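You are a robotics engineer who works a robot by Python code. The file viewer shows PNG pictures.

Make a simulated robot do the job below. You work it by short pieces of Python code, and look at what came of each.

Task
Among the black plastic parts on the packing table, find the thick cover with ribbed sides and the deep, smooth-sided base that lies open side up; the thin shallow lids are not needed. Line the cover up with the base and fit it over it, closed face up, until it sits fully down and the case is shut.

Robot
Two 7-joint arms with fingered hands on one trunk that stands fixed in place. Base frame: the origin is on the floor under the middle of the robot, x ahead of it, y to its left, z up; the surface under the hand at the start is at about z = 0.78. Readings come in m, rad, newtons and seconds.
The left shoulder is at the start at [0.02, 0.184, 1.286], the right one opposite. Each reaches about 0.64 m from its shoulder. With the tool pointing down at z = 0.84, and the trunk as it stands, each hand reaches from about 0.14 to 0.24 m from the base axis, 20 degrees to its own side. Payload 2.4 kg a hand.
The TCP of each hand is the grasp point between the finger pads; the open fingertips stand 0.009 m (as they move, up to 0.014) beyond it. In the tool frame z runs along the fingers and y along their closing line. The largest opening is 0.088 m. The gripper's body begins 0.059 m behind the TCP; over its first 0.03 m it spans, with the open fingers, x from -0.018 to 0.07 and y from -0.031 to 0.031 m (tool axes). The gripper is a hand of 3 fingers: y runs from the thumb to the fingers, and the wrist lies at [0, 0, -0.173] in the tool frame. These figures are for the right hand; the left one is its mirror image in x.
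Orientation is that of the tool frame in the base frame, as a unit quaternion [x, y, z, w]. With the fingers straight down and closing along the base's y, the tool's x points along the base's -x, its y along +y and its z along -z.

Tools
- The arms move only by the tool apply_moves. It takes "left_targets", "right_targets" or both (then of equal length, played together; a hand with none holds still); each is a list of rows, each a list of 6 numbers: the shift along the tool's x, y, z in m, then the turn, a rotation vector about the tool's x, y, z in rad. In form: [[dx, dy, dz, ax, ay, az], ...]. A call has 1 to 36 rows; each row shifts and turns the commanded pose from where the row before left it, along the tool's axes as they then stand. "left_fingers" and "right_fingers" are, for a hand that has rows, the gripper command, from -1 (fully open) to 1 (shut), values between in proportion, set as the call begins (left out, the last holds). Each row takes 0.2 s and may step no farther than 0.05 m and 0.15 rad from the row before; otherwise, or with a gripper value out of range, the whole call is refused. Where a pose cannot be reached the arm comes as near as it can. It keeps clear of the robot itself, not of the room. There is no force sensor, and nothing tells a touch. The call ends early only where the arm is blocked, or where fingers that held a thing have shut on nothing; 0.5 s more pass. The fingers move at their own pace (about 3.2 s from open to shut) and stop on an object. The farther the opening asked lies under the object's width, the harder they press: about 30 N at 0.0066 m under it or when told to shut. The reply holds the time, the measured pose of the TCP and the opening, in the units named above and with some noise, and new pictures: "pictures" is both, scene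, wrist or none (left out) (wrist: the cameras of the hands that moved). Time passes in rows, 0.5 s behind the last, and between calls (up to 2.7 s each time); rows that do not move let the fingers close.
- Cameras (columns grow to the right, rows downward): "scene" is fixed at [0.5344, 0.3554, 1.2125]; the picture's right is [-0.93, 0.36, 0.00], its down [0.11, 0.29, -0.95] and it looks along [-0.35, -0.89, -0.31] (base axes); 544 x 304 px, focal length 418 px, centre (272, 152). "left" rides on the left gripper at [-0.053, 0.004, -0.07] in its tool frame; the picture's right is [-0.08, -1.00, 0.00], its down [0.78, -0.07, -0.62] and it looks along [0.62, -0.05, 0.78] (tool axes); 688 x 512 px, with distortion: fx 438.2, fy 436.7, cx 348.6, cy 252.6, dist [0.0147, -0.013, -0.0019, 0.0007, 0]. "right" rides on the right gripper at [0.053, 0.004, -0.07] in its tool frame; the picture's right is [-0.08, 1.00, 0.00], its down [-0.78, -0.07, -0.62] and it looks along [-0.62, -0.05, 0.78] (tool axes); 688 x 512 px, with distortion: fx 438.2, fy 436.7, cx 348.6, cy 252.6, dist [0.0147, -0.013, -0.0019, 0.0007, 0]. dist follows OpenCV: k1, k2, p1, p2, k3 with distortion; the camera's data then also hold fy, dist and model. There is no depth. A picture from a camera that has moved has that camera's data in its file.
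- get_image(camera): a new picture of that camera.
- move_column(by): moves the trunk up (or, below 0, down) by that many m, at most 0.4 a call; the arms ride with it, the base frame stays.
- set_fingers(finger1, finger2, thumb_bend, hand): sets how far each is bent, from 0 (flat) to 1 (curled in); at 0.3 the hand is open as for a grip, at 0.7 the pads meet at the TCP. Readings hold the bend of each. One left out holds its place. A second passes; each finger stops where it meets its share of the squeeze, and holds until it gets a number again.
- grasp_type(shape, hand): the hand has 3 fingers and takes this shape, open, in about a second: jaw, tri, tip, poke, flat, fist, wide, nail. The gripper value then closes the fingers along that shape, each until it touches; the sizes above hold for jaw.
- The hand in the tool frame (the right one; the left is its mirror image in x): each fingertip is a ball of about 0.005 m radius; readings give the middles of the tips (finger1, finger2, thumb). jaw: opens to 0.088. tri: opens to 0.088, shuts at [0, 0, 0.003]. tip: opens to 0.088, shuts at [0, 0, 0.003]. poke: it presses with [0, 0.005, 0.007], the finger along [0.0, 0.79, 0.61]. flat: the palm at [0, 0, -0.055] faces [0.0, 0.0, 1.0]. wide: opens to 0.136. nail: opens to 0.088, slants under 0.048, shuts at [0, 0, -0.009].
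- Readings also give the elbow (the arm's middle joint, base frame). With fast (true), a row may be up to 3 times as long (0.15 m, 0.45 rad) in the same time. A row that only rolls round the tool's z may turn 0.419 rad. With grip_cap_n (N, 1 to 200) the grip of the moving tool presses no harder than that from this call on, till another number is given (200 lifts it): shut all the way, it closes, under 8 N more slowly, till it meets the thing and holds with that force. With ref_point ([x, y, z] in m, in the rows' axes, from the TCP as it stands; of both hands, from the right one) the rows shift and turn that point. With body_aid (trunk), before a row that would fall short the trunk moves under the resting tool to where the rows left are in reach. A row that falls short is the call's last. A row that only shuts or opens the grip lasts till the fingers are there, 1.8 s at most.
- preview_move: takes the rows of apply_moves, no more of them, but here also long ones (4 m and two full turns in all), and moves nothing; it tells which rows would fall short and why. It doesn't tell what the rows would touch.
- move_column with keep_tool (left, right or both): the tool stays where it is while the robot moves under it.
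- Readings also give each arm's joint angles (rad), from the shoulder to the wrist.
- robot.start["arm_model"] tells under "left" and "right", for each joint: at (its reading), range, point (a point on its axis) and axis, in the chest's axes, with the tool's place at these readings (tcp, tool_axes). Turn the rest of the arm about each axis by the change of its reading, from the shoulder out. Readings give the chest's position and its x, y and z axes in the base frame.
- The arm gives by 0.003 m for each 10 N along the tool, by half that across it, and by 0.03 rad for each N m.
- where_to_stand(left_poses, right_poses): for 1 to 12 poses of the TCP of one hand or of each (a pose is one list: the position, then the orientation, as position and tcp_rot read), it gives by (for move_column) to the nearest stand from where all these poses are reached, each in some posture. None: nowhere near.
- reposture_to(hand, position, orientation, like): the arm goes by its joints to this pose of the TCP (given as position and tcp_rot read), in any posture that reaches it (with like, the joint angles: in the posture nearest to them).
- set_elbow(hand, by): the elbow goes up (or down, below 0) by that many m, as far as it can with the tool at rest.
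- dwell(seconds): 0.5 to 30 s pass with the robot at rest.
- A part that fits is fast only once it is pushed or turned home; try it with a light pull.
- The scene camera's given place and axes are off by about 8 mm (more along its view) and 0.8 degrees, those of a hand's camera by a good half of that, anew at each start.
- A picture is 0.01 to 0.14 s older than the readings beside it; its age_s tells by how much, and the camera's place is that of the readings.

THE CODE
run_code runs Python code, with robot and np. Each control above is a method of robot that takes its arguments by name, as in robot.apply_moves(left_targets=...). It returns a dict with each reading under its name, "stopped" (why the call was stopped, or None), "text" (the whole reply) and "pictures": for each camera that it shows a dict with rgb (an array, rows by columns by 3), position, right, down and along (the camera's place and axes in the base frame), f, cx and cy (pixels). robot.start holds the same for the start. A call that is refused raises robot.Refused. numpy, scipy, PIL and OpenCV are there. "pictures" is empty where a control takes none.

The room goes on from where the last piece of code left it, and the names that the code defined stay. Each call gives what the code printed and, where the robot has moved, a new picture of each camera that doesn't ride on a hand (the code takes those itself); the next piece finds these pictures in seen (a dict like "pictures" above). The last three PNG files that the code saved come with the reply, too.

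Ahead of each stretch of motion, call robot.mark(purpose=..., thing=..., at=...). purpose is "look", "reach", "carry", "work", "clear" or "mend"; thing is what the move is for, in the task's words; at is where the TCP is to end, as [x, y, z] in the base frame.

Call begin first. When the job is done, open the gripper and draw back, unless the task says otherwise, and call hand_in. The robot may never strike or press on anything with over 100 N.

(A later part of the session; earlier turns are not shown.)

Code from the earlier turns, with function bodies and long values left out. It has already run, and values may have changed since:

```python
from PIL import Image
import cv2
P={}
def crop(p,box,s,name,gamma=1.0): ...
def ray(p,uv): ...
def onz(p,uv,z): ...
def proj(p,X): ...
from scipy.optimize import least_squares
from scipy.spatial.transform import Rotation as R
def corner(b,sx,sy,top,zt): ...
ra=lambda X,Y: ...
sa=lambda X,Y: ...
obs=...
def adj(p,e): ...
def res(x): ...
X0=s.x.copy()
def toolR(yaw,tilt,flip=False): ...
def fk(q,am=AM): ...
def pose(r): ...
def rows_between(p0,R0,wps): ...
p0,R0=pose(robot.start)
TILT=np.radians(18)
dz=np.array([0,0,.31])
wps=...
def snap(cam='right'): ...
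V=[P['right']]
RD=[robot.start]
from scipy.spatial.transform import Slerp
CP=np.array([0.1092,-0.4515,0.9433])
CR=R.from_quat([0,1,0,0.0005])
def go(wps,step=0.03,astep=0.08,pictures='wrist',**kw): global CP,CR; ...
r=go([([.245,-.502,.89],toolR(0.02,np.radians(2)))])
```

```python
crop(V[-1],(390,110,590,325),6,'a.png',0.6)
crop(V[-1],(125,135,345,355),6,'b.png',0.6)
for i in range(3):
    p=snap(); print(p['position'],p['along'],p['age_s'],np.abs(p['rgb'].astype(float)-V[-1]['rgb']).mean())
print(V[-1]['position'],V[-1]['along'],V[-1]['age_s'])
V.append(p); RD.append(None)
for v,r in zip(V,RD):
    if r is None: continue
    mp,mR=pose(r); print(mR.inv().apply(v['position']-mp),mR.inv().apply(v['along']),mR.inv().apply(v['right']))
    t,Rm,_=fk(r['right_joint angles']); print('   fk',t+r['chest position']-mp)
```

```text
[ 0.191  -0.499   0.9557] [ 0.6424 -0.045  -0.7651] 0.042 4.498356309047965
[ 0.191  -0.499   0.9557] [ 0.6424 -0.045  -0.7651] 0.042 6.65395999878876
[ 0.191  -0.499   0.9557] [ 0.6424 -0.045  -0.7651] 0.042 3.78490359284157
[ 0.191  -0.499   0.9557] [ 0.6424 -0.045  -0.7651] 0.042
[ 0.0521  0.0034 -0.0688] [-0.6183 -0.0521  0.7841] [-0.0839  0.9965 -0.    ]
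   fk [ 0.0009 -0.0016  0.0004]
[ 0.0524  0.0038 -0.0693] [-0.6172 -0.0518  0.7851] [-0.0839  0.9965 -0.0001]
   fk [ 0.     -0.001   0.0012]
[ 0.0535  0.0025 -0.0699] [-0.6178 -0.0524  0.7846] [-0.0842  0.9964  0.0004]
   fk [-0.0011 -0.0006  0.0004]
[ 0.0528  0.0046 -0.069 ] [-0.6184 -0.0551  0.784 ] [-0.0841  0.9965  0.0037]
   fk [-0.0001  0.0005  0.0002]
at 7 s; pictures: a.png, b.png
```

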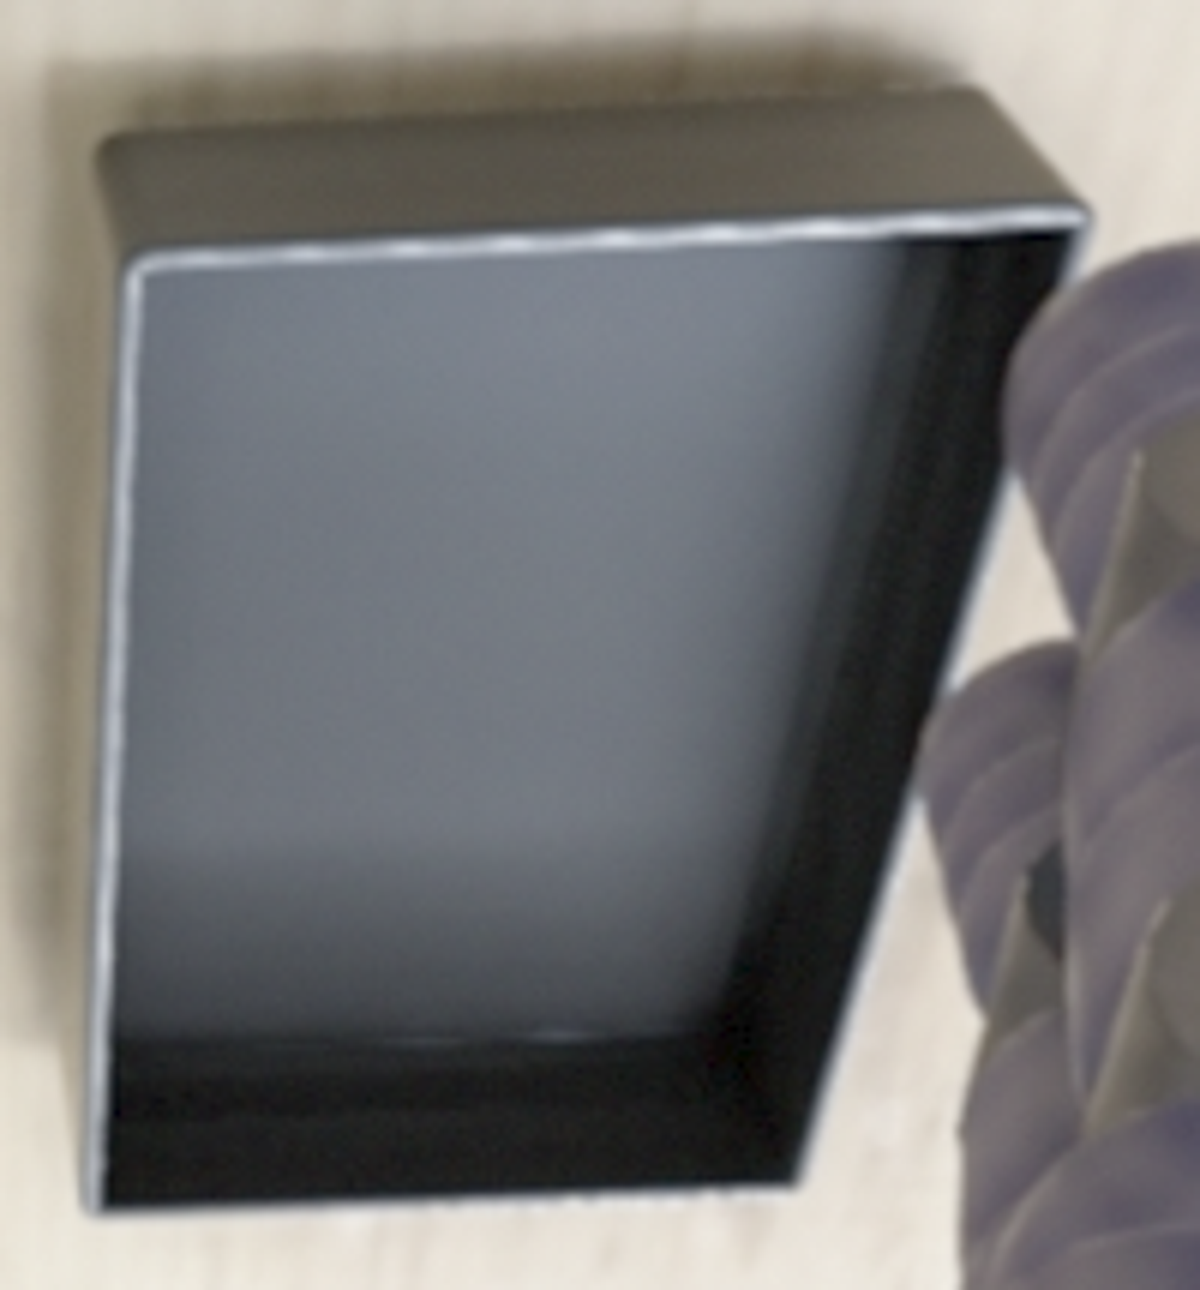

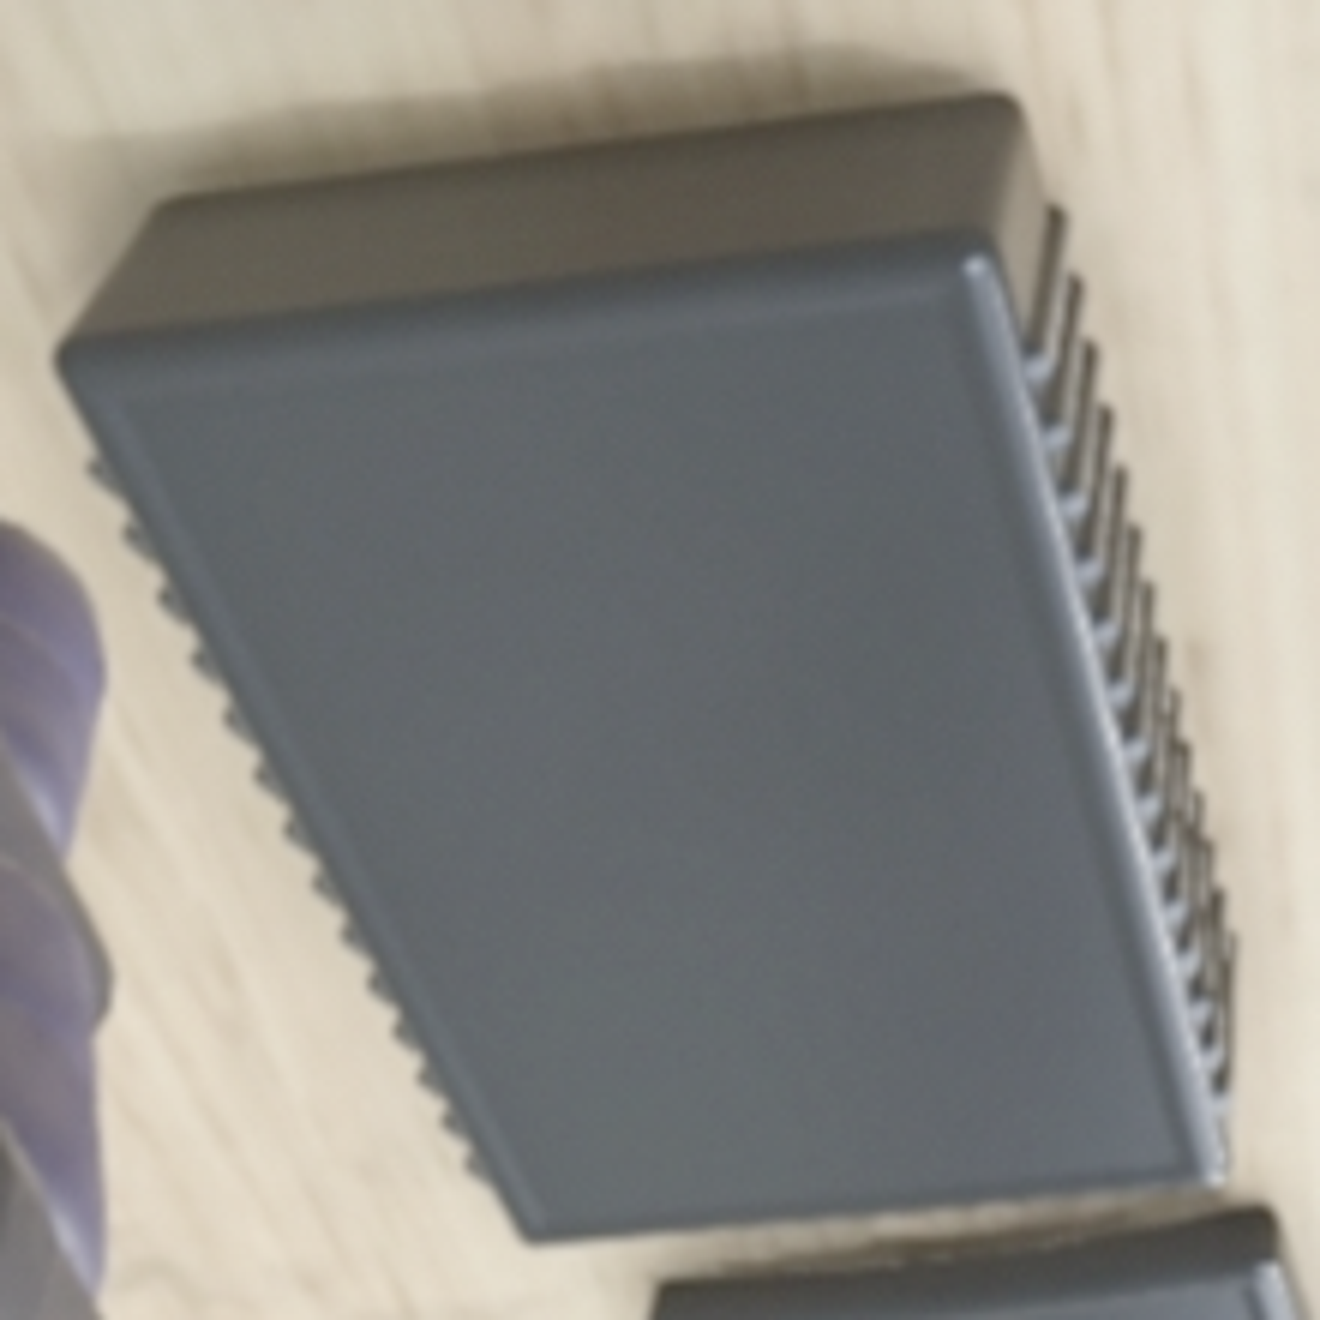

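```python
from scipy.ndimage import map_coordinates,gaussian_filter,gaussian_filter1d,binary_erosion,binary_dilation
V=V[:4]; RD=RD[:4]
def gray(p): return p['rgb'].astype(float).mean(2)
fm=np.zeros((512,688),np.uint8)
cv2.fillPoly(fm,[np.array([(70,225),(100,212),(135,220),(148,240),(148,330),(162,385),(212,490),(212,512),(20,512),(20,350),(45,260)]),np.array([(553,175),(570,148),(600,143),(630,160),(688,230),(688,512),(470,512),(495,440),(545,320),(538,230),(560,212)])],1)
FM={i:fm>0 for i in range(10)}
def edge_pts(p,A,B,kind,inside,mask=None,n=25,rng=4,t0=.1,t1=.9):
    # kind 'sil': dark inside, light outside; 'ridge': bright line
    g=gray(p); out=[]
    ci=proj(p,inside)[0]
    for t in np.linspace(t0,t1,n):
        X=A+(B-A)*t; u=proj(p,X)[0]; d=proj(p,X+(B-A)*.01)[0]-u; d/=np.linalg.norm(d); nn=np.array([-d[1],d[0]])
        if nn@(u-ci)<0: nn=-nn
        if not(3<u[0]<g.shape[1]-4 and 3<u[1]<g.shape[0]-4): continue
        if mask is not None and mask[int(u[1]),int(u[0])]: continue
        s=np.arange(-rng,rng+.01,.1)
        pr=np.mean([map_coordinates(g,[(u[1]+nn[1]*s+d[1]*k),(u[0]+nn[0]*s+d[0]*k)],order=1,mode='nearest') for k in (-2,-1,0,1,2)],0)
        f=gaussian_filter1d(pr,6,order=1,mode='nearest') if kind=='sil' else gaussian_filter1d(pr,5,mode='nearest')
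        k=np.argmax(f)
        if k<4 or k>len(s)-5: continue
        out.append(u+nn*s[k])
    return np.array(out)
def rays(p,uv):
    K=np.array([[p['f'],0,p['cx']],[0,p.get('fy',p['f']),p['cy']],[0,0,1]])
    xy=cv2.undistortPoints(np.array(uv,float)[:,None],K,np.array(p.get('dist',np.zeros(5)),float))[:,0]
    return np.c_[xy,np.ones(len(xy))]
def CM(p):
    M=np.stack([p['right'],p['down'],p['along']],1); u,_,vt=np.linalg.svd(M); return u@vt
def cam(p,m,e):
    M=CM(p); q=dict(p); q['position']=p['position']+M@m[:3]+e[:3]
    M=R.from_rotvec(e[3:]).as_matrix()@M@R.from_rotvec(m[3:]).as_matrix()
    q['right'],q['down'],q['along']=M.T; return q
def line_res(c,ry,A,B):
    n=np.cross(A-c['position'],B-c['position']); n=np.array([n@c['right'],n@c['down'],n@c['along']])
    return ry@n/np.linalg.norm(n[:2])*c['f']
def ortho(c,zt,mask,x0=.08,x1=.55,y0=-.70,y1=-.37,res=.0005):
    xs=np.arange(x0,x1,res); ys=np.arange(y0,y1,res); XX,YY=np.meshgrid(xs,ys,indexing='ij')
    W=np.c_[XX.ravel(),YY.ravel(),np.full(XX.size,zt)]
    D=W-c['position']; z=D@c['along']; x=D@c['right']/z; y=D@c['down']/z
    k1,k2,p1,p2,_=c['dist']; r2=x*x+y*y; f=1+k1*r2+k2*r2*r2
    u=((x*f+2*p1*x*y+p2*(r2+2*x*x))*c['f']+c['cx']); v=((y*f+p1*(r2+2*y*y)+2*p2*x*y)*c['fy']+c['cy'])
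    u[(z<.01)|(r2>1.3)]=-10
    u=u.reshape(XX.shape).astype(np.float32); v=v.reshape(XX.shape).astype(np.float32)
    g=gray(c); rgb=c['rgb'].astype(float)
    ok=(gaussian_filter(g,1)>125)&(gaussian_filter(rgb[...,0]-rgb[...,2],1)>5)&~mask&(g<245); ok=binary_erosion(ok,iterations=5)
    o=cv2.remap(g.astype(np.float32),u,v,cv2.INTER_LINEAR); m=cv2.remap(ok.astype(np.float32),u,v,cv2.INTER_LINEAR)>.99
    lo=gaussian_filter(o*m,6)/np.maximum(gaussian_filter(m*1.,6),1e-3); hi=gaussian_filter(o*m,1)/np.maximum(gaussian_filter(m*1.,1),1e-3)
    return ((hi/np.maximum(lo,1)-1)*m).astype(np.float32),m,xs,ys
def match(ca,cb,zt,ma,mb,h=16,sr=8,st=14,thr=.75,**kw):
    a,am,xs,ys=ortho(ca,zt,ma,**kw); b,bm,_,_=ortho(cb,zt,mb,**kw); res=xs[1]-xs[0]; ua=[];ub=[]
    for i in range(h+sr,len(xs)-h-sr-1,st):
        for j in range(h+sr,len(ys)-h-sr-1,st):
            if am[i-h:i+h+1,j-h:j+h+1].mean()<.97 or bm[i-h:i+h+1,j-h:j+h+1].mean()<.97: continue
            cc=cv2.matchTemplate(b[i-h-sr:i+h+sr+1,j-h-sr:j+h+sr+1],a[i-h:i+h+1,j-h:j+h+1],cv2.TM_CCOEFF_NORMED)
            k,l=np.unravel_index(cc.argmax(),cc.shape)
            if cc[k,l]<thr or k in(0,2*sr) or l in(0,2*sr): continue
            dk=.5*(cc[k-1,l]-cc[k+1,l])/(cc[k-1,l]-2*cc[k,l]+cc[k+1,l]); dl=.5*(cc[k,l-1]-cc[k,l+1])/(cc[k,l-1]-2*cc[k,l]+cc[k,l+1])
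            ua.append([xs[i],ys[j],zt]); ub.append([xs[i]+(k+dk-sr)*res,ys[j]+(l+dl-sr)*res,zt])
    if not ua: return None
    return rays(ca,proj(ca,np.array(ua))),rays(cb,proj(cb,np.array(ub)))
def hit(c,ry,z):
    d=ry@np.stack([c['right'],c['down'],c['along']]); return c['position']+d*((z-c['position'][2])/d[:,2])[:,None]
def edges_for(c,B,zt):
    E=[]
    cv_,bs=B
    E+=[(0,(-1,-1,0),(-1,1,0),'sil',0),(0,(1,-1,1),(1,1,1),'sil',0)]
    E+=[(0,(-1,-1,0),(-1,-1,1),'sil',0)]
    E+=[(1,(-1,-1,0),(-1,1,0),'sil',0),(1,(-1,-1,1),(-1,1,1),'ridge',.0005),(1,(-1,-1,1),(1,-1,1),'ridge',.0005),(1,(1,-1,1),(1,1,1),'sil',.0005),(1,(-1,1,1),(1,1,1),'sil',.0007),(1,(-1,1,0),(-1,1,1),'sil',0)]
    return E
def seg(B,zt,e):
    b=np.array(B[e[0]]); b[3:5]-=2*e[4]
    return corner(b,*e[1],zt),corner(b,*e[2],zt)
def unpack(x):
    return [x[:6],x[6:12]],x[12],[cam(V[i],x[13:19],x[19+6*i:25+6*i]) for i in range((len(x)-19)//6)]
ba=lambda X,Y:(125+X/6-.5,135+Y/6-.5)
aa=lambda X,Y:(390+X/6-.5,110+Y/6-.5)
CO=[(0,b,sx,sy,t,uv) for c,b,sx,sy,t,uv in obs if c=='right']
CO+=[(3,0,-1,-1,1,ba(48,352)),(3,0,-1,1,1,ba(990,235)),(3,0,1,1,1,ba(1228,1190)),(3,0,1,-1,1,ba(524,1250)),(3,0,-1,-1,0,ba(160,200)),(3,0,-1,1,0,ba(1016,88)),
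(3,1,-1,-1,1,aa(120,252)),(3,1,-1,1,1,aa(1100,202)),(3,1,1,1,1,aa(808,1192)),(3,1,1,-1,1,aa(80,1222)),(3,1,-1,-1,0,aa(96,135)),(3,1,-1,1,0,aa(985,85))]
def solve(x,EO,MO,csd=1.0):
    def res(x):
        B,zt,C=unpack(x)
        r=[(proj(C[i],corner(B[b],sx,sy,t,zt))[0]-uv)/csd for i,b,sx,sy,t,uv in CO]
        r+=[line_res(C[i],ry,*seg(B,zt,e))/(.5*np.sqrt(len(ry)/2)) for i,e,ry in EO]
        r+=[((hit(C[i],a,zt)-hit(C[j],b,zt))[:,:2]/[.0005,.0002]).ravel() for i,j,a,b in MO]
        r+=[x[13:16]/.003,x[16:19]/.006,(x[19:].reshape(-1,6)/[.0005,.0005,.0005,.001,.001,.001]).ravel()]
        return np.concatenate(r)
    s=least_squares(res,x,loss='soft_l1',x_scale=.001); return s
x=np.r_[X0[:13],np.zeros(6+6*len(V))]
x=solve(x,[],[]).x
def gather(x,pairs):
    B,zt,C=unpack(x); EO=[];MO=[]
    for i,c in enumerate(C):
        for e in edges_for(c,B,zt):
            pts=edge_pts(c,*seg(B,zt,e),e[3],corner(B[e[0]],0,0,.5,zt),FM[i],rng=3,t0=.15,t1=.85)
            if len(pts)>5: EO.append((i,e,rays(c,pts)))
    for i,j in pairs:
        m=match(C[i],C[j],zt,FM[i],FM[j])
        if m: MO.append((i,j,*m))
    return EO,MO
for it in range(2):
    EO,MO=gather(x,[(0,1),(0,2),(1,2),(2,3),(0,3)]); s=solve(x,EO,MO); x=s.x
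def report(s):
    x=s.x;B,zt,C=unpack(x); sd=np.sqrt(np.diag(np.linalg.inv(s.jac.T@s.jac)))
    print('cover',B[0],'\nbase',B[1],'zt',zt,'\nmount',x[13:19],'\n',x[19:].reshape(-1,6)*1e3,'\nsd',sd[:19]*1e3)
    for i,j,a,b in MO: print(i,j,len(a),np.median(np.abs(hit(C[i],a,zt)-hit(C[j],b,zt)),0)*1e3)
    print([(i,e[:4],round(float(np.mean(line_res(C[i],ry,*seg(B,zt,e)))),2)) for i,e,ry in EO if i>=3])
report(s)
```

```text
cover [ 0.2998 -0.5508  0.0557  0.0883  0.0594  0.0197] 
base [ 0.2927 -0.4528 -0.0275  0.0835  0.0562  0.0179] zt 0.8067802331340413 
mount [ 0.0003  0.001   0.      0.0071 -0.0083  0.0117] 
 [[  0.9596  -0.708   -5.3981  -0.4781   1.3769  -0.3145]
 [ -0.1219  -1.0817  -5.793   -0.7137  -0.224   -0.6472]
 [  0.1865   0.5458   4.2423   0.2284   0.0832  -0.0208]
 [-15.4238   3.0922  10.6902   1.229   -0.6256   0.9492]] 
sd [11.5979  6.1041 11.3603  4.0624  2.7259  0.9944 11.1783  4.0153 11.1112  3.7789  2.5374  0.8655 14.8358  3.0181  3.2553  3.0004  1.1033  6.8478
  8.5519]
0 1 987 [0.0763 0.0262 0.    ]
0 2 401 [0.1273 0.059  0.    ]
1 2 408 [0.1313 0.0437 0.    ]
2 3 155 [0.1157 0.0453 0.    ]
0 3 188 [0.1316 0.0531 0.    ]
[(3, (0, (-1, -1, 0), (-1, 1, 0), 'sil'), -0.25), (3, (0, (1, -1, 1), (1, 1, 1), 'sil'), 0.25), (3, (0, (-1, -1, 0), (-1, -1, 1), 'sil'), -0.07), (3, (1, (-1, -1, 0), (-1, 1, 0), 'sil'), -0.11), (3, (1, (-1, -1, 1), (-1, 1, 1), 'ridge'), -0.58), (3, (1, (-1, -1, 1), (1, -1, 1), 'ridge'), -0.03), (3, (1, (1, -1, 1), (1, 1, 1), 'sil'), 0.09), (3, (1, (-1, 1, 1), (1, 1, 1), 'sil'), -0.55), (3, (1, (-1, 1, 0), (-1, 1, 1), 'sil'), 0.29)]
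at 7 s; pictures: none, as the robot has not moved
```

```python
def tr(ca,cb,a,b,zt):
    D=hit(ca,a,zt)-cb['position']; z=D@cb['along']
    return (np.c_[D@cb['right']/z,D@cb['down']/z]-b[:,:2])*438
rob=lambda r: np.sign(r)*np.sqrt(2*(np.sqrt(1+r*r)-1))
def solve(x,EO,MO,csd=1.5):
    def res(x):
        B,zt,C=unpack(x)
        r=[(proj(C[i],corner(B[b],sx,sy,t,zt))[0]-uv)/csd for i,b,sx,sy,t,uv in CO]
        r+=[rob(line_res(C[i],ry,*seg(B,zt,e))/.4)/np.sqrt(len(ry)/3) for i,e,ry in EO]
        r+=[rob(tr(C[j],C[i],b,a,zt)/[.15,.3]).ravel()/np.sqrt(max(1,len(a)/60)) for i,j,a,b in MO]
        r+=[x[13:16]/.003,x[16:19]/.006,(x[19:].reshape(-1,6)/[.0005,.0005,.0005,.001,.001,.001]).ravel()]
        return np.concatenate(r)
    return least_squares(res,x,x_scale=.001,diff_step=None,jac='3-point')
x=solve(np.r_[X0[:13],np.zeros(6+6*len(V))],[],[]).x
for it in range(2):
    EO,MO=gather(x,[(0,1),(0,2),(1,2),(2,3),(0,3)]); s=solve(x,EO,MO); x=s.x
report(s)
```

```text
cover [ 0.3303 -0.5587  0.0725  0.0992  0.0665  0.022 ] 
base [ 0.3204 -0.449  -0.0121  0.0935  0.0628  0.02  ] zt 0.7765709133606392 
mount [ 0.0001  0.0002 -0.0001  0.006   0.0009 -0.0013] 
 [[ 0.565  -0.2049  0.3434 -0.6722  0.7834 -0.2216]
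 [-0.4252 -0.591   0.0638 -0.8997 -0.6502 -0.5244]
 [ 0.1124  0.8622 -0.5244  0.0666  0.1803  0.0698]
 [-0.2522 -0.0663  0.1173  1.4981 -0.1207  0.7631]] 
sd [3.0719 3.1301 5.1542 0.6808 0.43   0.5504 3.0135 3.0923 4.0724 0.3394 0.2164 0.1948 3.1586 2.995  2.9915 2.9746 1.0117 2.2022 2.9825]
0 1 1091 [0.0735 0.0221 0.    ]
0 2 638 [0.1115 0.0417 0.    ]
1 2 662 [0.1138 0.0369 0.    ]
2 3 297 [0.1551 0.0443 0.    ]
0 3 324 [0.1355 0.0465 0.    ]
[(3, (0, (-1, -1, 0), (-1, 1, 0), 'sil'), -0.19), (3, (0, (1, -1, 1), (1, 1, 1), 'sil'), 0.23), (3, (0, (-1, -1, 0), (-1, -1, 1), 'sil'), -0.03), (3, (1, (-1, -1, 0), (-1, 1, 0), 'sil'), 0.04), (3, (1, (-1, -1, 1), (-1, 1, 1), 'ridge'), -0.47), (3, (1, (-1, -1, 1), (1, -1, 1), 'ridge'), -0.02), (3, (1, (1, -1, 1), (1, 1, 1), 'sil'), 0.11), (3, (1, (-1, 1, 1), (1, 1, 1), 'sil'), -0.57), (3, (1, (-1, 1, 0), (-1, 1, 1), 'sil'), 0.11)]
at 7 s; pictures: none, as the robot has not moved
```

```python
def circ(c,X,rad):
    d=X-c['position']; L=np.linalg.norm(d); d/=L; a=np.cross(d,[0,1,0.1]); a/=np.linalg.norm(a); b=np.cross(d,a); th=np.linspace(0,2*np.pi,40)
    rr=rad/np.sqrt(1-(rad/L)**2)
    return proj(c,X+rr*(np.outer(np.cos(th),a)+np.outer(np.sin(th),b)))
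TC=dict(V[3]); TC.update(position=np.array([.053,.004,-.07]),right=np.array([-.084,.9965,0]),down=np.array([-.781,-.0658,-.621]),along=np.array([-.6185,-.0521,.784]))
def overlay(p,box,s,name,lines,gamma=.6):
    im=Image.fromarray((255*(p['rgb']/255.)**gamma).astype(np.uint8)).crop(box); im=np.array(im.resize((im.width*s,im.height*s),Image.BICUBIC))
    for L,col in lines:
        q=((np.array(L)+.5-box[:2])*s-.5)
        cv2.polylines(im,[np.round(q*16).astype(np.int32)],False,col,1,cv2.LINE_AA,4)
    Image.fromarray(im).save(name)
tc=cam(TC,x[13:19],np.zeros(6))
L=[(circ(tc,np.array(t),.0055),(255,0,0)) for t in RD[3]['right_fingertips']]
overlay(V[3],(50,195,170,315),7,'a.png',L); overlay(V[3],(530,135,670,285),7,'b.png',L)
```

```text
at 7 s; pictures: a.png, b.png
```

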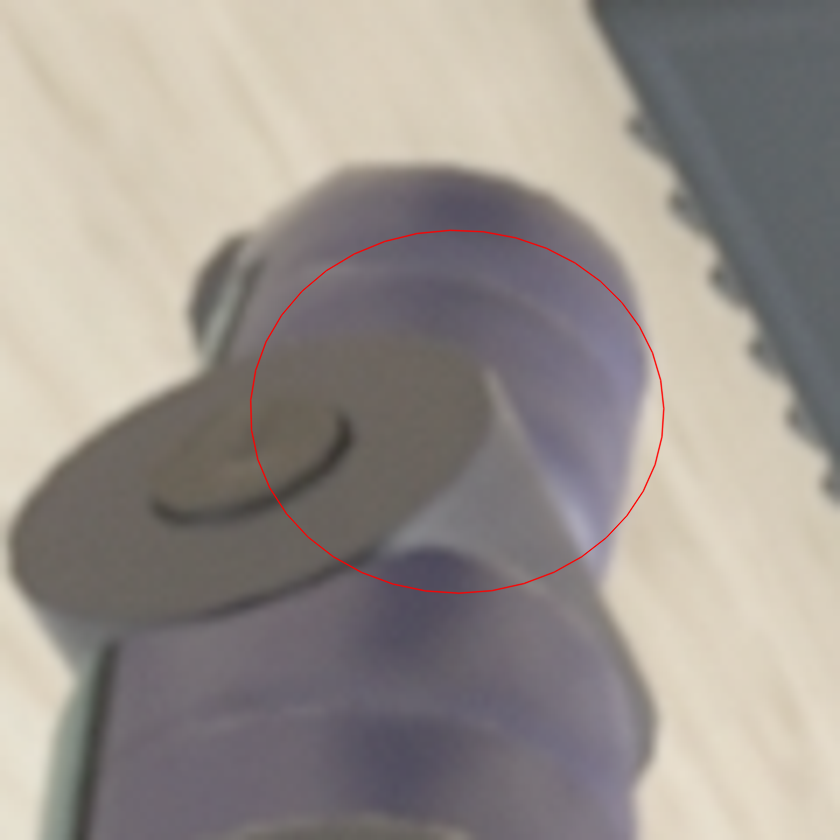

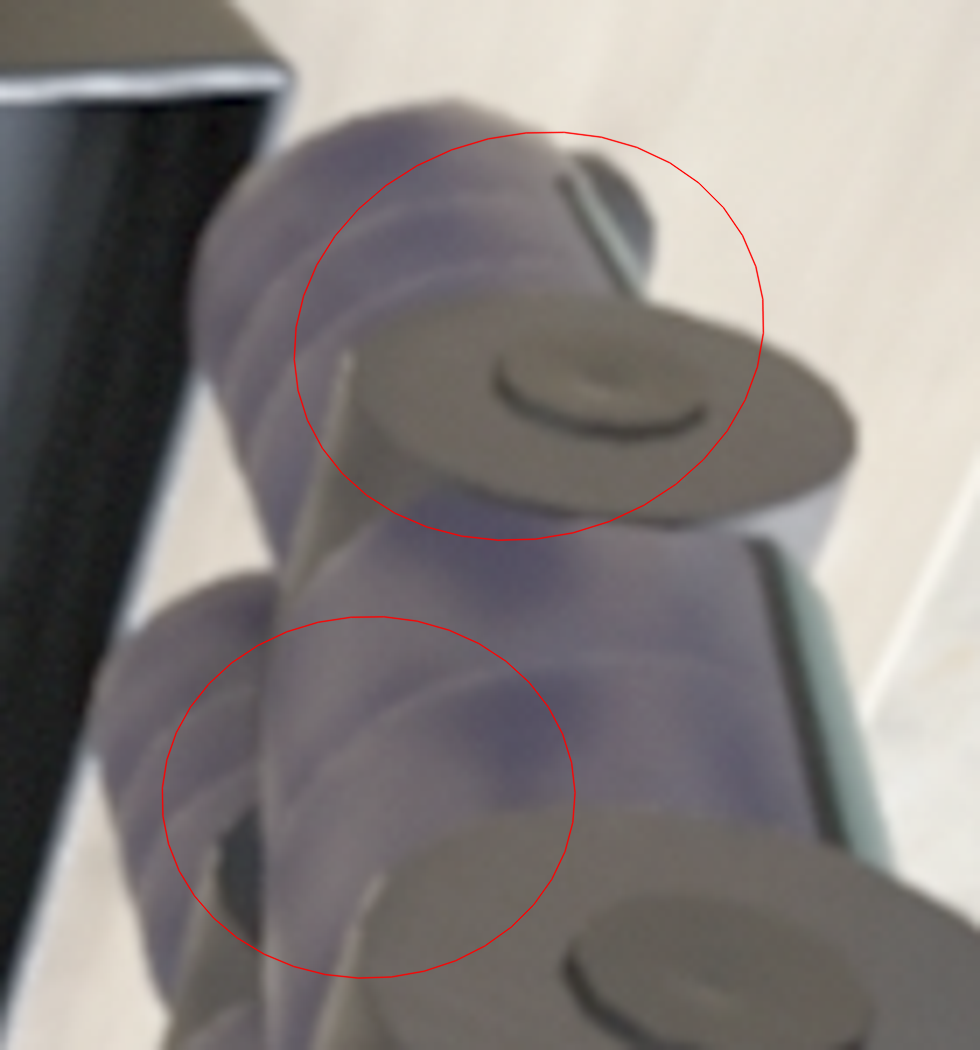

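```python
o=[(2,[(50+X/7-.5,195+Y/7-.5) for X,Y in [(400,163),(480,170),(560,205),(620,262),(645,340)]]),
(0,[(530+X/7-.5,135+Y/7-.5) for X,Y in [(440,100),(330,128),(240,195),(192,280),(190,340)]]),
(1,[(530+X/7-.5,135+Y/7-.5) for X,Y in [(240,573),(160,605),(95,690)]])]
def rf(m):
    c=cam(TC,np.r_[m,x[16:19]],np.zeros(6)); r=[]
    for k,uv in o:
        d=rays(c,uv)@CM(c).T; d/=np.linalg.norm(d,axis=1)[:,None]
        r+=list(np.linalg.norm(np.cross(np.array(RD[3]['right_fingertips'][k])-c['position'],d),axis=1)-.0055)
    return np.array(r)*1e3
ss=least_squares(rf,np.zeros(3),x_scale=.001); print(ss.x,ss.fun); M0=ss.x
def solve(x,EO,MO,csd=1.5):
    def res(x):
        B,zt,C=unpack(x)
        r=[(proj(C[i],corner(B[b],sx,sy,t,zt))[0]-uv)/csd for i,b,sx,sy,t,uv in CO]
        r+=[rob(line_res(C[i],ry,*seg(B,zt,e))/.4)/np.sqrt(len(ry)/3) for i,e,ry in EO]
        r+=[rob(tr(C[j],C[i],b,a,zt)/[.15,.3]).ravel()/np.sqrt(max(1,len(a)/60)) for i,j,a,b in MO]
        r+=[(x[13:16]-M0)/.001,x[16:19]/.006,(x[19:].reshape(-1,6)/[.0005,.0005,.0005,.001,.001,.001]).ravel()]
        return np.concatenate(r)
    return least_squares(res,x,x_scale=.001,jac='3-point')
s=solve(x,EO,MO); x=s.x; B,zt,C=unpack(x); print(B,zt)
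cvr=B[0]; ux=np.array([np.cos(cvr[2]),np.sin(cvr[2]),0])
G=np.array([cvr[0],cvr[1],zt+.0185])-.014*ux; print(G)
robot.mark(purpose="reach",thing="thick ribbed cover",at=list(map(float,G)))
r=go([(G-.008*ux+[0,0,.034],toolR(cvr[2],TILT))],step=.025,astep=.06)
```

```text
[ 0.0017  0.002  -0.0026] [ 0.5865  0.3258  0.0992  0.0269 -0.1248 -0.3052 -0.3442 -0.1407  0.1946  0.2807 -0.1193 -0.1077 -0.204 ]
[array([ 0.3301, -0.5571,  0.0723,  0.0991,  0.0665,  0.0219]), array([ 0.3203, -0.4474, -0.0123,  0.0934,  0.0627,  0.02  ])] 0.7796535205694567
[ 0.3162 -0.5581  0.7982]
t 8.3 stopped None cmd [ 0.3082 -0.5587  0.8322] meas [ 0.3087 -0.5585  0.8311] err mm [ 0.4985  0.1854 -1.0535] rot err [-0.0009  0.0046 -0.0036] gap 0.0883 tips [[0.0077, 0.0493, 0.0042], [-0.0079, 0.0487, 0.0039], [-0.0003, -0.0498, 0.0029]] q [1.911, 0.675, -1.197, 0.78, -1.871, 1.339, 0.093] elbow [0.1853, -0.3544, 1.024] chest [0.0006, -0.0003, 0.9755]
at 8 s; pictures: scene, r.png
```

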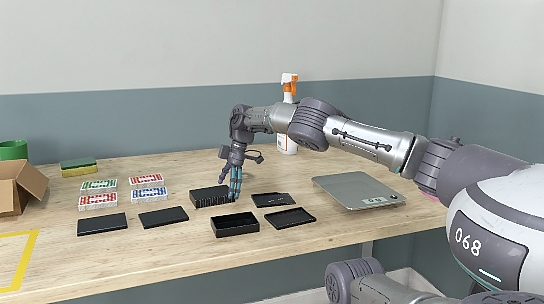

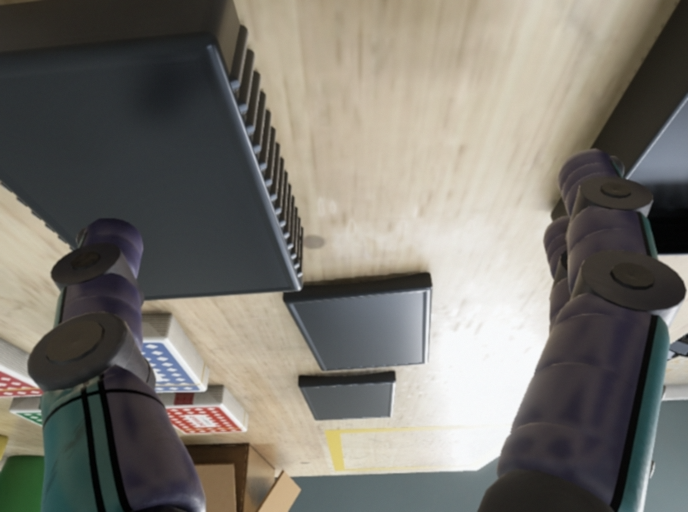

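```python
p=snap(); print(p['position'],V[-1]['position'],p['age_s'],V[-1]['age_s'])
Image.fromarray(p['rgb']).save('r.png')
c=cam(p,x[13:19],np.zeros(6))
def boxlines(c,b,zt,col):
    L=[]
    for t in (0,1):
        q=[(-1,-1),(-1,1),(1,1),(1,-1),(-1,-1)]
        for a,bb in zip(q[:-1],q[1:]):
            A,Bb=corner(b,*a,t,zt),corner(b,*bb,t,zt); L.append((proj(c,A+np.outer(np.linspace(0,1,12),Bb-A)),col))
    for a in q[:4]: L.append((proj(c,np.array([corner(b,*a,0,zt),corner(b,*a,1,zt)])),col))
    return L
overlay(p,(0,0,688,512),2,'a.png',boxlines(c,B[0],zt,(255,0,0))+boxlines(c,B[1],zt,(0,255,0)),.7)
sc=snap('scene')
a=Image.fromarray(np.vstack([P['scene']['rgb'][160:250,60:340],sc['rgb'][160:250,60:340]])); a.resize((a.width*5,a.height*5),Image.BICUBIC).save('b.png')
for uv in [(213,36),(301,290),(145,299),(0,180)]: print(onz(c,uv,zt+.022))
```

```text
[ 0.237 -0.559  0.881] [ 0.237 -0.559  0.881] 0.02 0.02
[ 0.282  -0.5814  0.8017]
[ 0.3815 -0.5745  0.8017]
[ 0.385  -0.6349  0.8017]
[ 0.319  -0.6465  0.8017]
at 8 s; pictures: r.png, a.png, b.png
```

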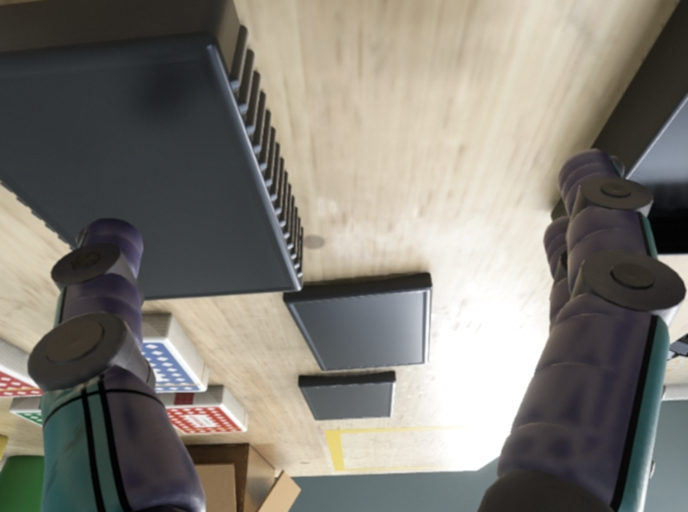

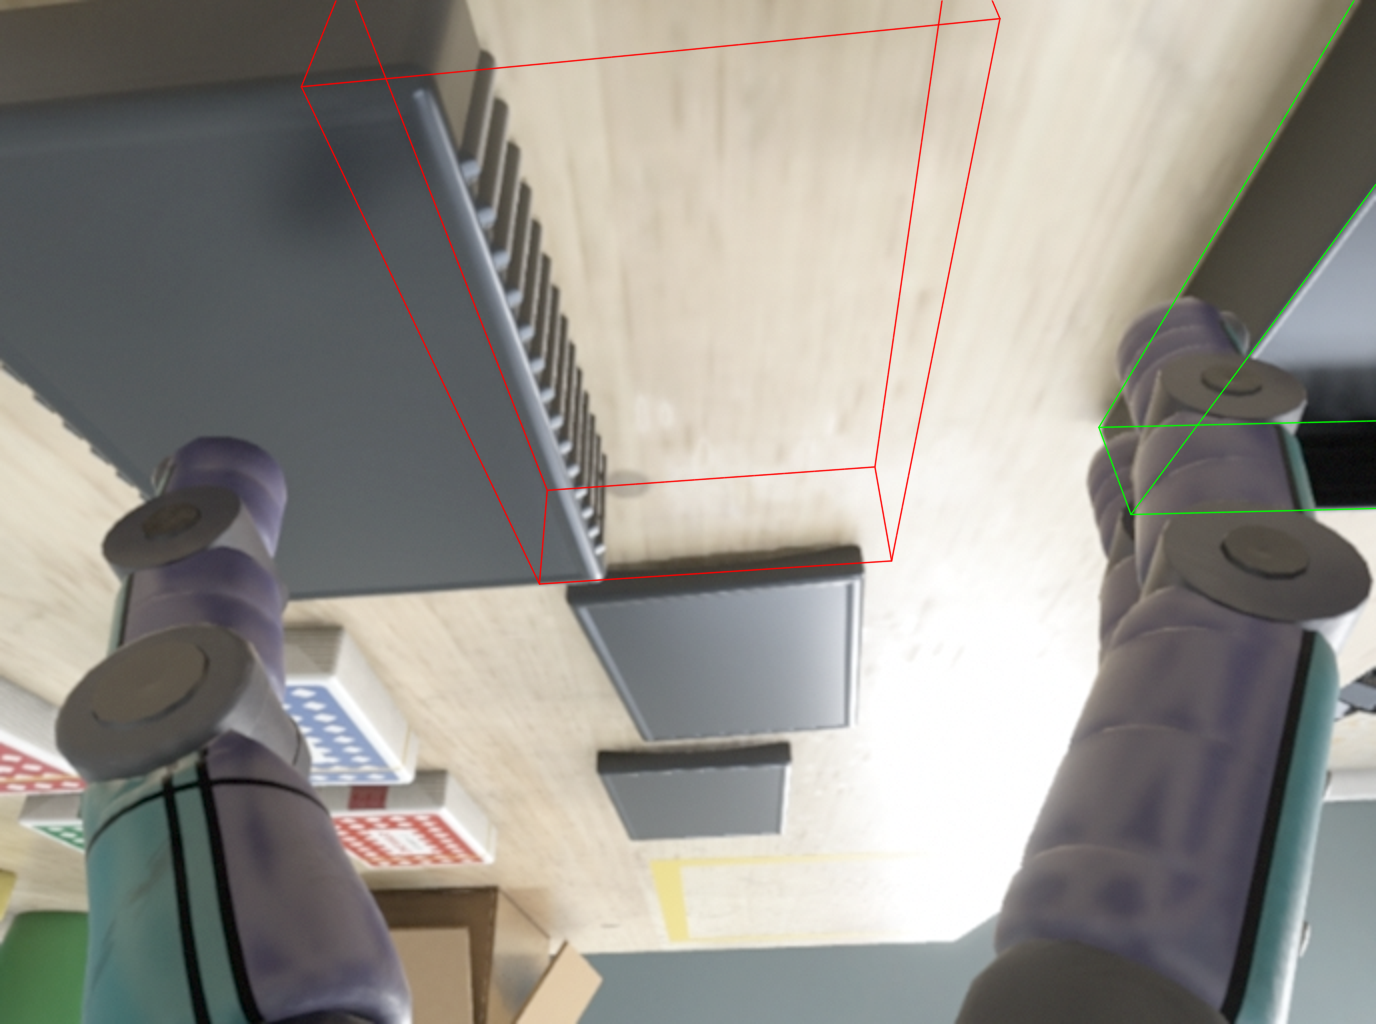

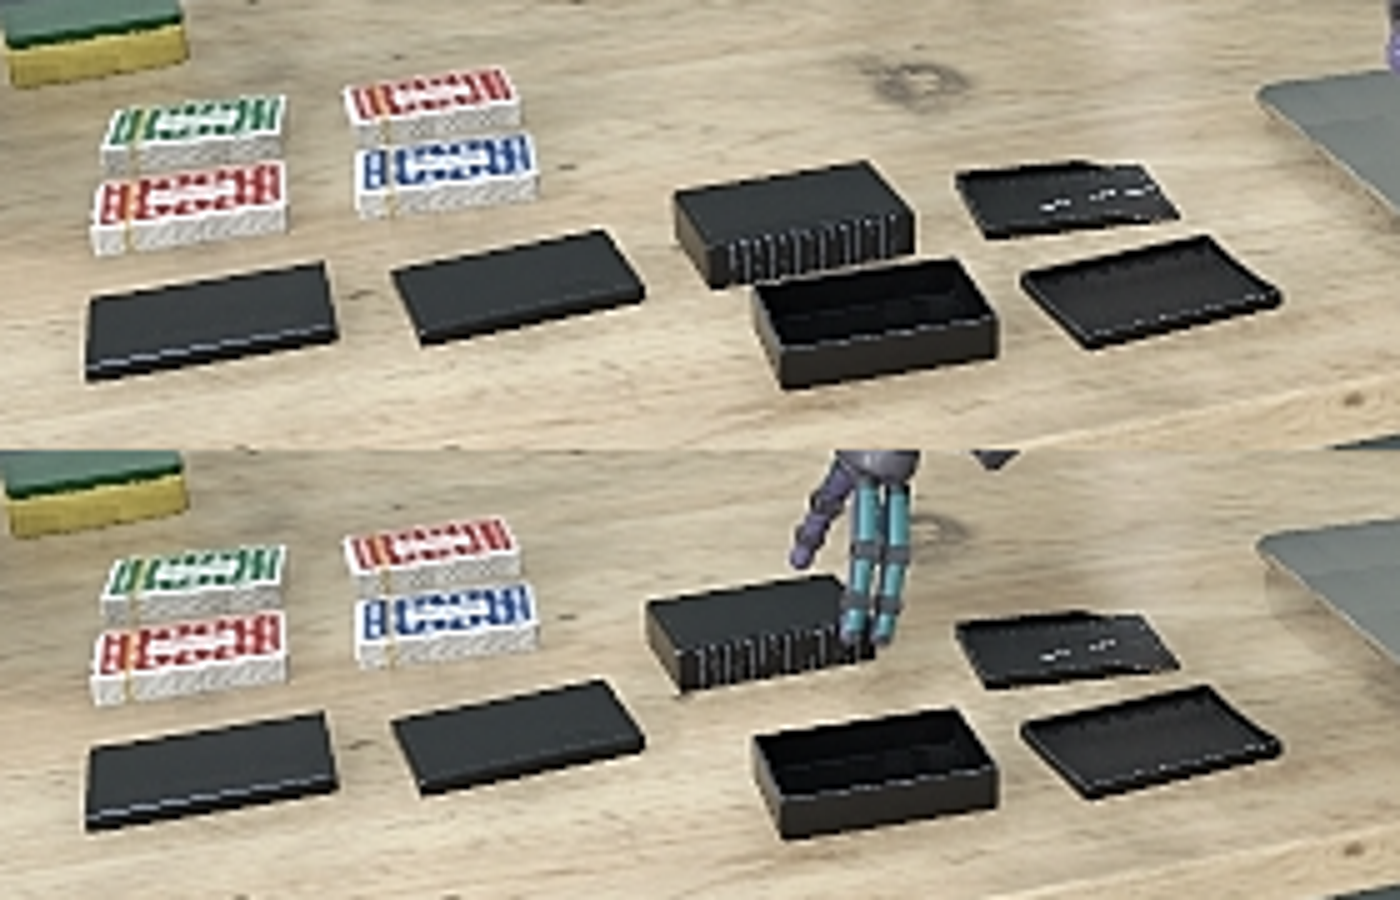

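```python
c4=cam(V[4],x[13:19],np.zeros(6))
cvr=np.array(B[0]); cvr[:2]=[.334,-.611]
def rf(v):
    b=np.r_[v,B[0][3:]]
    r=[proj(c4,corner(b,-1,1,1,zt))[0]-(216,33),proj(c4,corner(b,1,1,1,zt))[0]-(302,290.5),line_res(c4,rays(c4,[(146,299.5),(220,295)]),corner(b,1,-1,1,zt),corner(b,1,1,1,zt)),line_res(c4,rays(c4,[(0,52),(100,42)]),corner(b,-1,-1,1,zt),corner(b,-1,1,1,zt))*.5]
    return np.concatenate(r)
ss=least_squares(rf,cvr[:3],x_scale=.001); cvr[:3]=ss.x; print(cvr,ss.fun)
for uv in [(284,293),(430,273),(170,313),(143,315)]: print(onz(c4,uv,zt))
c3=C[3]
for uv in [(97,68),(276,72),(415,63),(608,28)]: print(onz(c3,uv,zt+.007))
T2=np.radians(35)
def toolW(yaw,t=T2): return R.from_euler('z',yaw+np.pi/2)*R.from_euler('y',t)*R.from_quat([0,1,0,0])
RG=toolW(cvr[2]); print(RG.as_matrix())
uy=np.array([-np.sin(cvr[2]),np.cos(cvr[2]),0])
G=np.array([cvr[0],cvr[1],zt+.013])+.006*uy
PG=G+[0,0,.034]+.008*uy
sl=Slerp([0,1],R.concatenate([CR,RG]))
wps=[(CP+(PG-CP)*k,sl(k)) for k in np.linspace(.1,1,10)]+[(G,RG)]
for p_,R_ in wps:
    tips=p_+R_.apply([[.008,.065,-.006],[-.008,.065,-.006],[0,-.065,-.006]])
    print(round(np.linalg.norm(p_+R_.apply([0,0,-.173])-[.0203,-.1845,.9758]),4),tips.ravel())
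wps+=[(G+[0,0.01,.035],RG),(np.array([B[1][0],B[1][1]+.006,G[2]+.035]),toolW(B[1][2])),(np.array([B[1][0],B[1][1]+.006,G[2]]),toolW(B[1][2]))]
print(robot.preview_move(right_targets=rows_between(CP,CR,wps))['text'])
```

```text
[ 0.3332 -0.6106  0.0676  0.0991  0.0665  0.0219] [-0.022   0.3844 -0.0116 -1.9567  1.175   1.2992 -0.5785 -0.925 ]
[ 0.4227 -0.5876  0.7797]
[ 0.408  -0.5187  0.7797]
[ 0.4404 -0.6489  0.7797]
[ 0.4418 -0.6633  0.7797]
[ 0.237  -0.5957  0.7867]
[ 0.2428 -0.5285  0.7867]
[ 0.243  -0.4759  0.7867]
[ 0.2358 -0.4076  0.7867]
[[ 0.0554 -0.9977  0.0388]
 [-0.8173 -0.0676 -0.5723]
 [ 0.5736  0.     -0.8192]]
0.4511 [ 0.2875 -0.5009  0.8312  0.3026 -0.4973  0.835   0.3233 -0.6257  0.8417]
0.4552 [ 0.2812 -0.5088  0.8279  0.2958 -0.5028  0.8303  0.3354 -0.6261  0.8448]
0.4577 [ 0.2754 -0.5181  0.8256  0.2891 -0.5099  0.8265  0.3471 -0.6248  0.8468]
0.4586 [ 0.2704 -0.5287  0.8242  0.2828 -0.5186  0.8235  0.3581 -0.6221  0.8478]
0.4579 [ 0.2665 -0.5402  0.8239  0.2772 -0.5286  0.8215  0.3681 -0.6181  0.8477]
0.4559 [ 0.2637 -0.5526  0.8245  0.2725 -0.5397  0.8206  0.3769 -0.6131  0.8466]
0.4526 [ 0.2624 -0.5654  0.8262  0.2689 -0.5518  0.8207  0.3844 -0.6074  0.8443]
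0.4483 [ 0.2626 -0.5785  0.8287  0.2667 -0.5646  0.8219  0.3902 -0.6012  0.8409]
0.4431 [ 0.2643 -0.5915  0.8321  0.2659 -0.5778  0.824   0.3944 -0.5949  0.8367]
0.4374 [ 0.2677 -0.6041  0.8362  0.2668 -0.591   0.827   0.3969 -0.5888  0.8316]
0.4454 [ 0.2682 -0.6121  0.8022  0.2673 -0.599   0.793   0.3975 -0.5968  0.7976]
every row is in reach
right fingertips at the last pose, as now bent (base frame): [[0.271, -0.45, 0.794], [0.271, -0.437, 0.785], [0.37, -0.444, 0.79]]
at 8 s; pictures: scene
```

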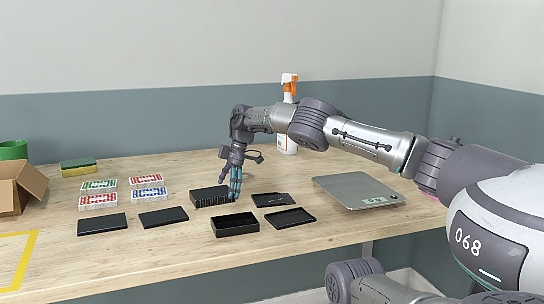

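```python
T2=np.radians(31)
def toolW(yaw): return R.from_euler('z',yaw+np.pi/2)*R.from_euler('y',T2)*R.from_quat([0,1,0,0])
RG=toolW(cvr[2])
G=np.array([cvr[0],cvr[1],zt+.013])+.005*uy
PG=G+[0,0,.034]+.006*uy
sl=Slerp([0,1],R.concatenate([CR,RG]))
wps=[(CP+(PG-CP)*k+np.sin(np.pi*k)*np.array([-.006,.008,.003]),sl(k)) for k in np.linspace(0,1,14)[1:]]
print([round(np.linalg.norm(p_+R_.apply([0,0,-.173])-[.0203,-.1845,.9758]),4) for p_,R_ in wps+[(G,RG)]])
pv=robot.preview_move(right_targets=rows_between(CP,CR,wps+[(G,RG)]))['text']; print(pv)
if pv.startswith('every'):
    robot.mark(purpose="reach",thing="thick ribbed cover",at=list(map(float,G)))
    r=robot.grasp_type(shape='wide',hand='right'); print(r['right_fingertips'],r['right_bend'],r['right_finger_gap'])
    r=go(wps,astep=.149,right_fingers=-0.8); print(r['right_bend'])
```

```text
[np.float64(0.4482), np.float64(0.4502), np.float64(0.4515), np.float64(0.4524), np.float64(0.4528), np.float64(0.4528), np.float64(0.4526), np.float64(0.4522), np.float64(0.4516), np.float64(0.4508), np.float64(0.4499), np.float64(0.4487), np.float64(0.4474), np.float64(0.4534)]
every row is in reach
right fingertips at the last pose, as now bent (base frame): [[0.284, -0.618, 0.793], [0.283, -0.604, 0.785], [0.382, -0.604, 0.79]]
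[[0.0084, 0.0717, -0.0131], [-0.007, 0.072, -0.0129], [0.0002, -0.0721, -0.0144]] [0.0, 0.0, 0.0] 0.136
t 12.2 stopped None cmd [ 0.3325 -0.5996  0.8267] meas [ 0.3325 -0.5992  0.8237] err mm [ 0.0016  0.4184 -2.9535] rot err [0.0009 0.0032 0.002 ] gap 0.1201 tips [[0.0077, 0.0652, -0.007], [-0.0075, 0.0647, -0.007], [0.0004, -0.0671, -0.0088]] q [1.698, 0.475, -1.309, 0.744, -2.089, 0.935, -1.175] elbow [0.2216, -0.3146, 0.9933] chest [0.0006, -0.0005, 0.9755]
[0.06, 0.06, 0.0]
at 12 s; pictures: scene, r.png
```

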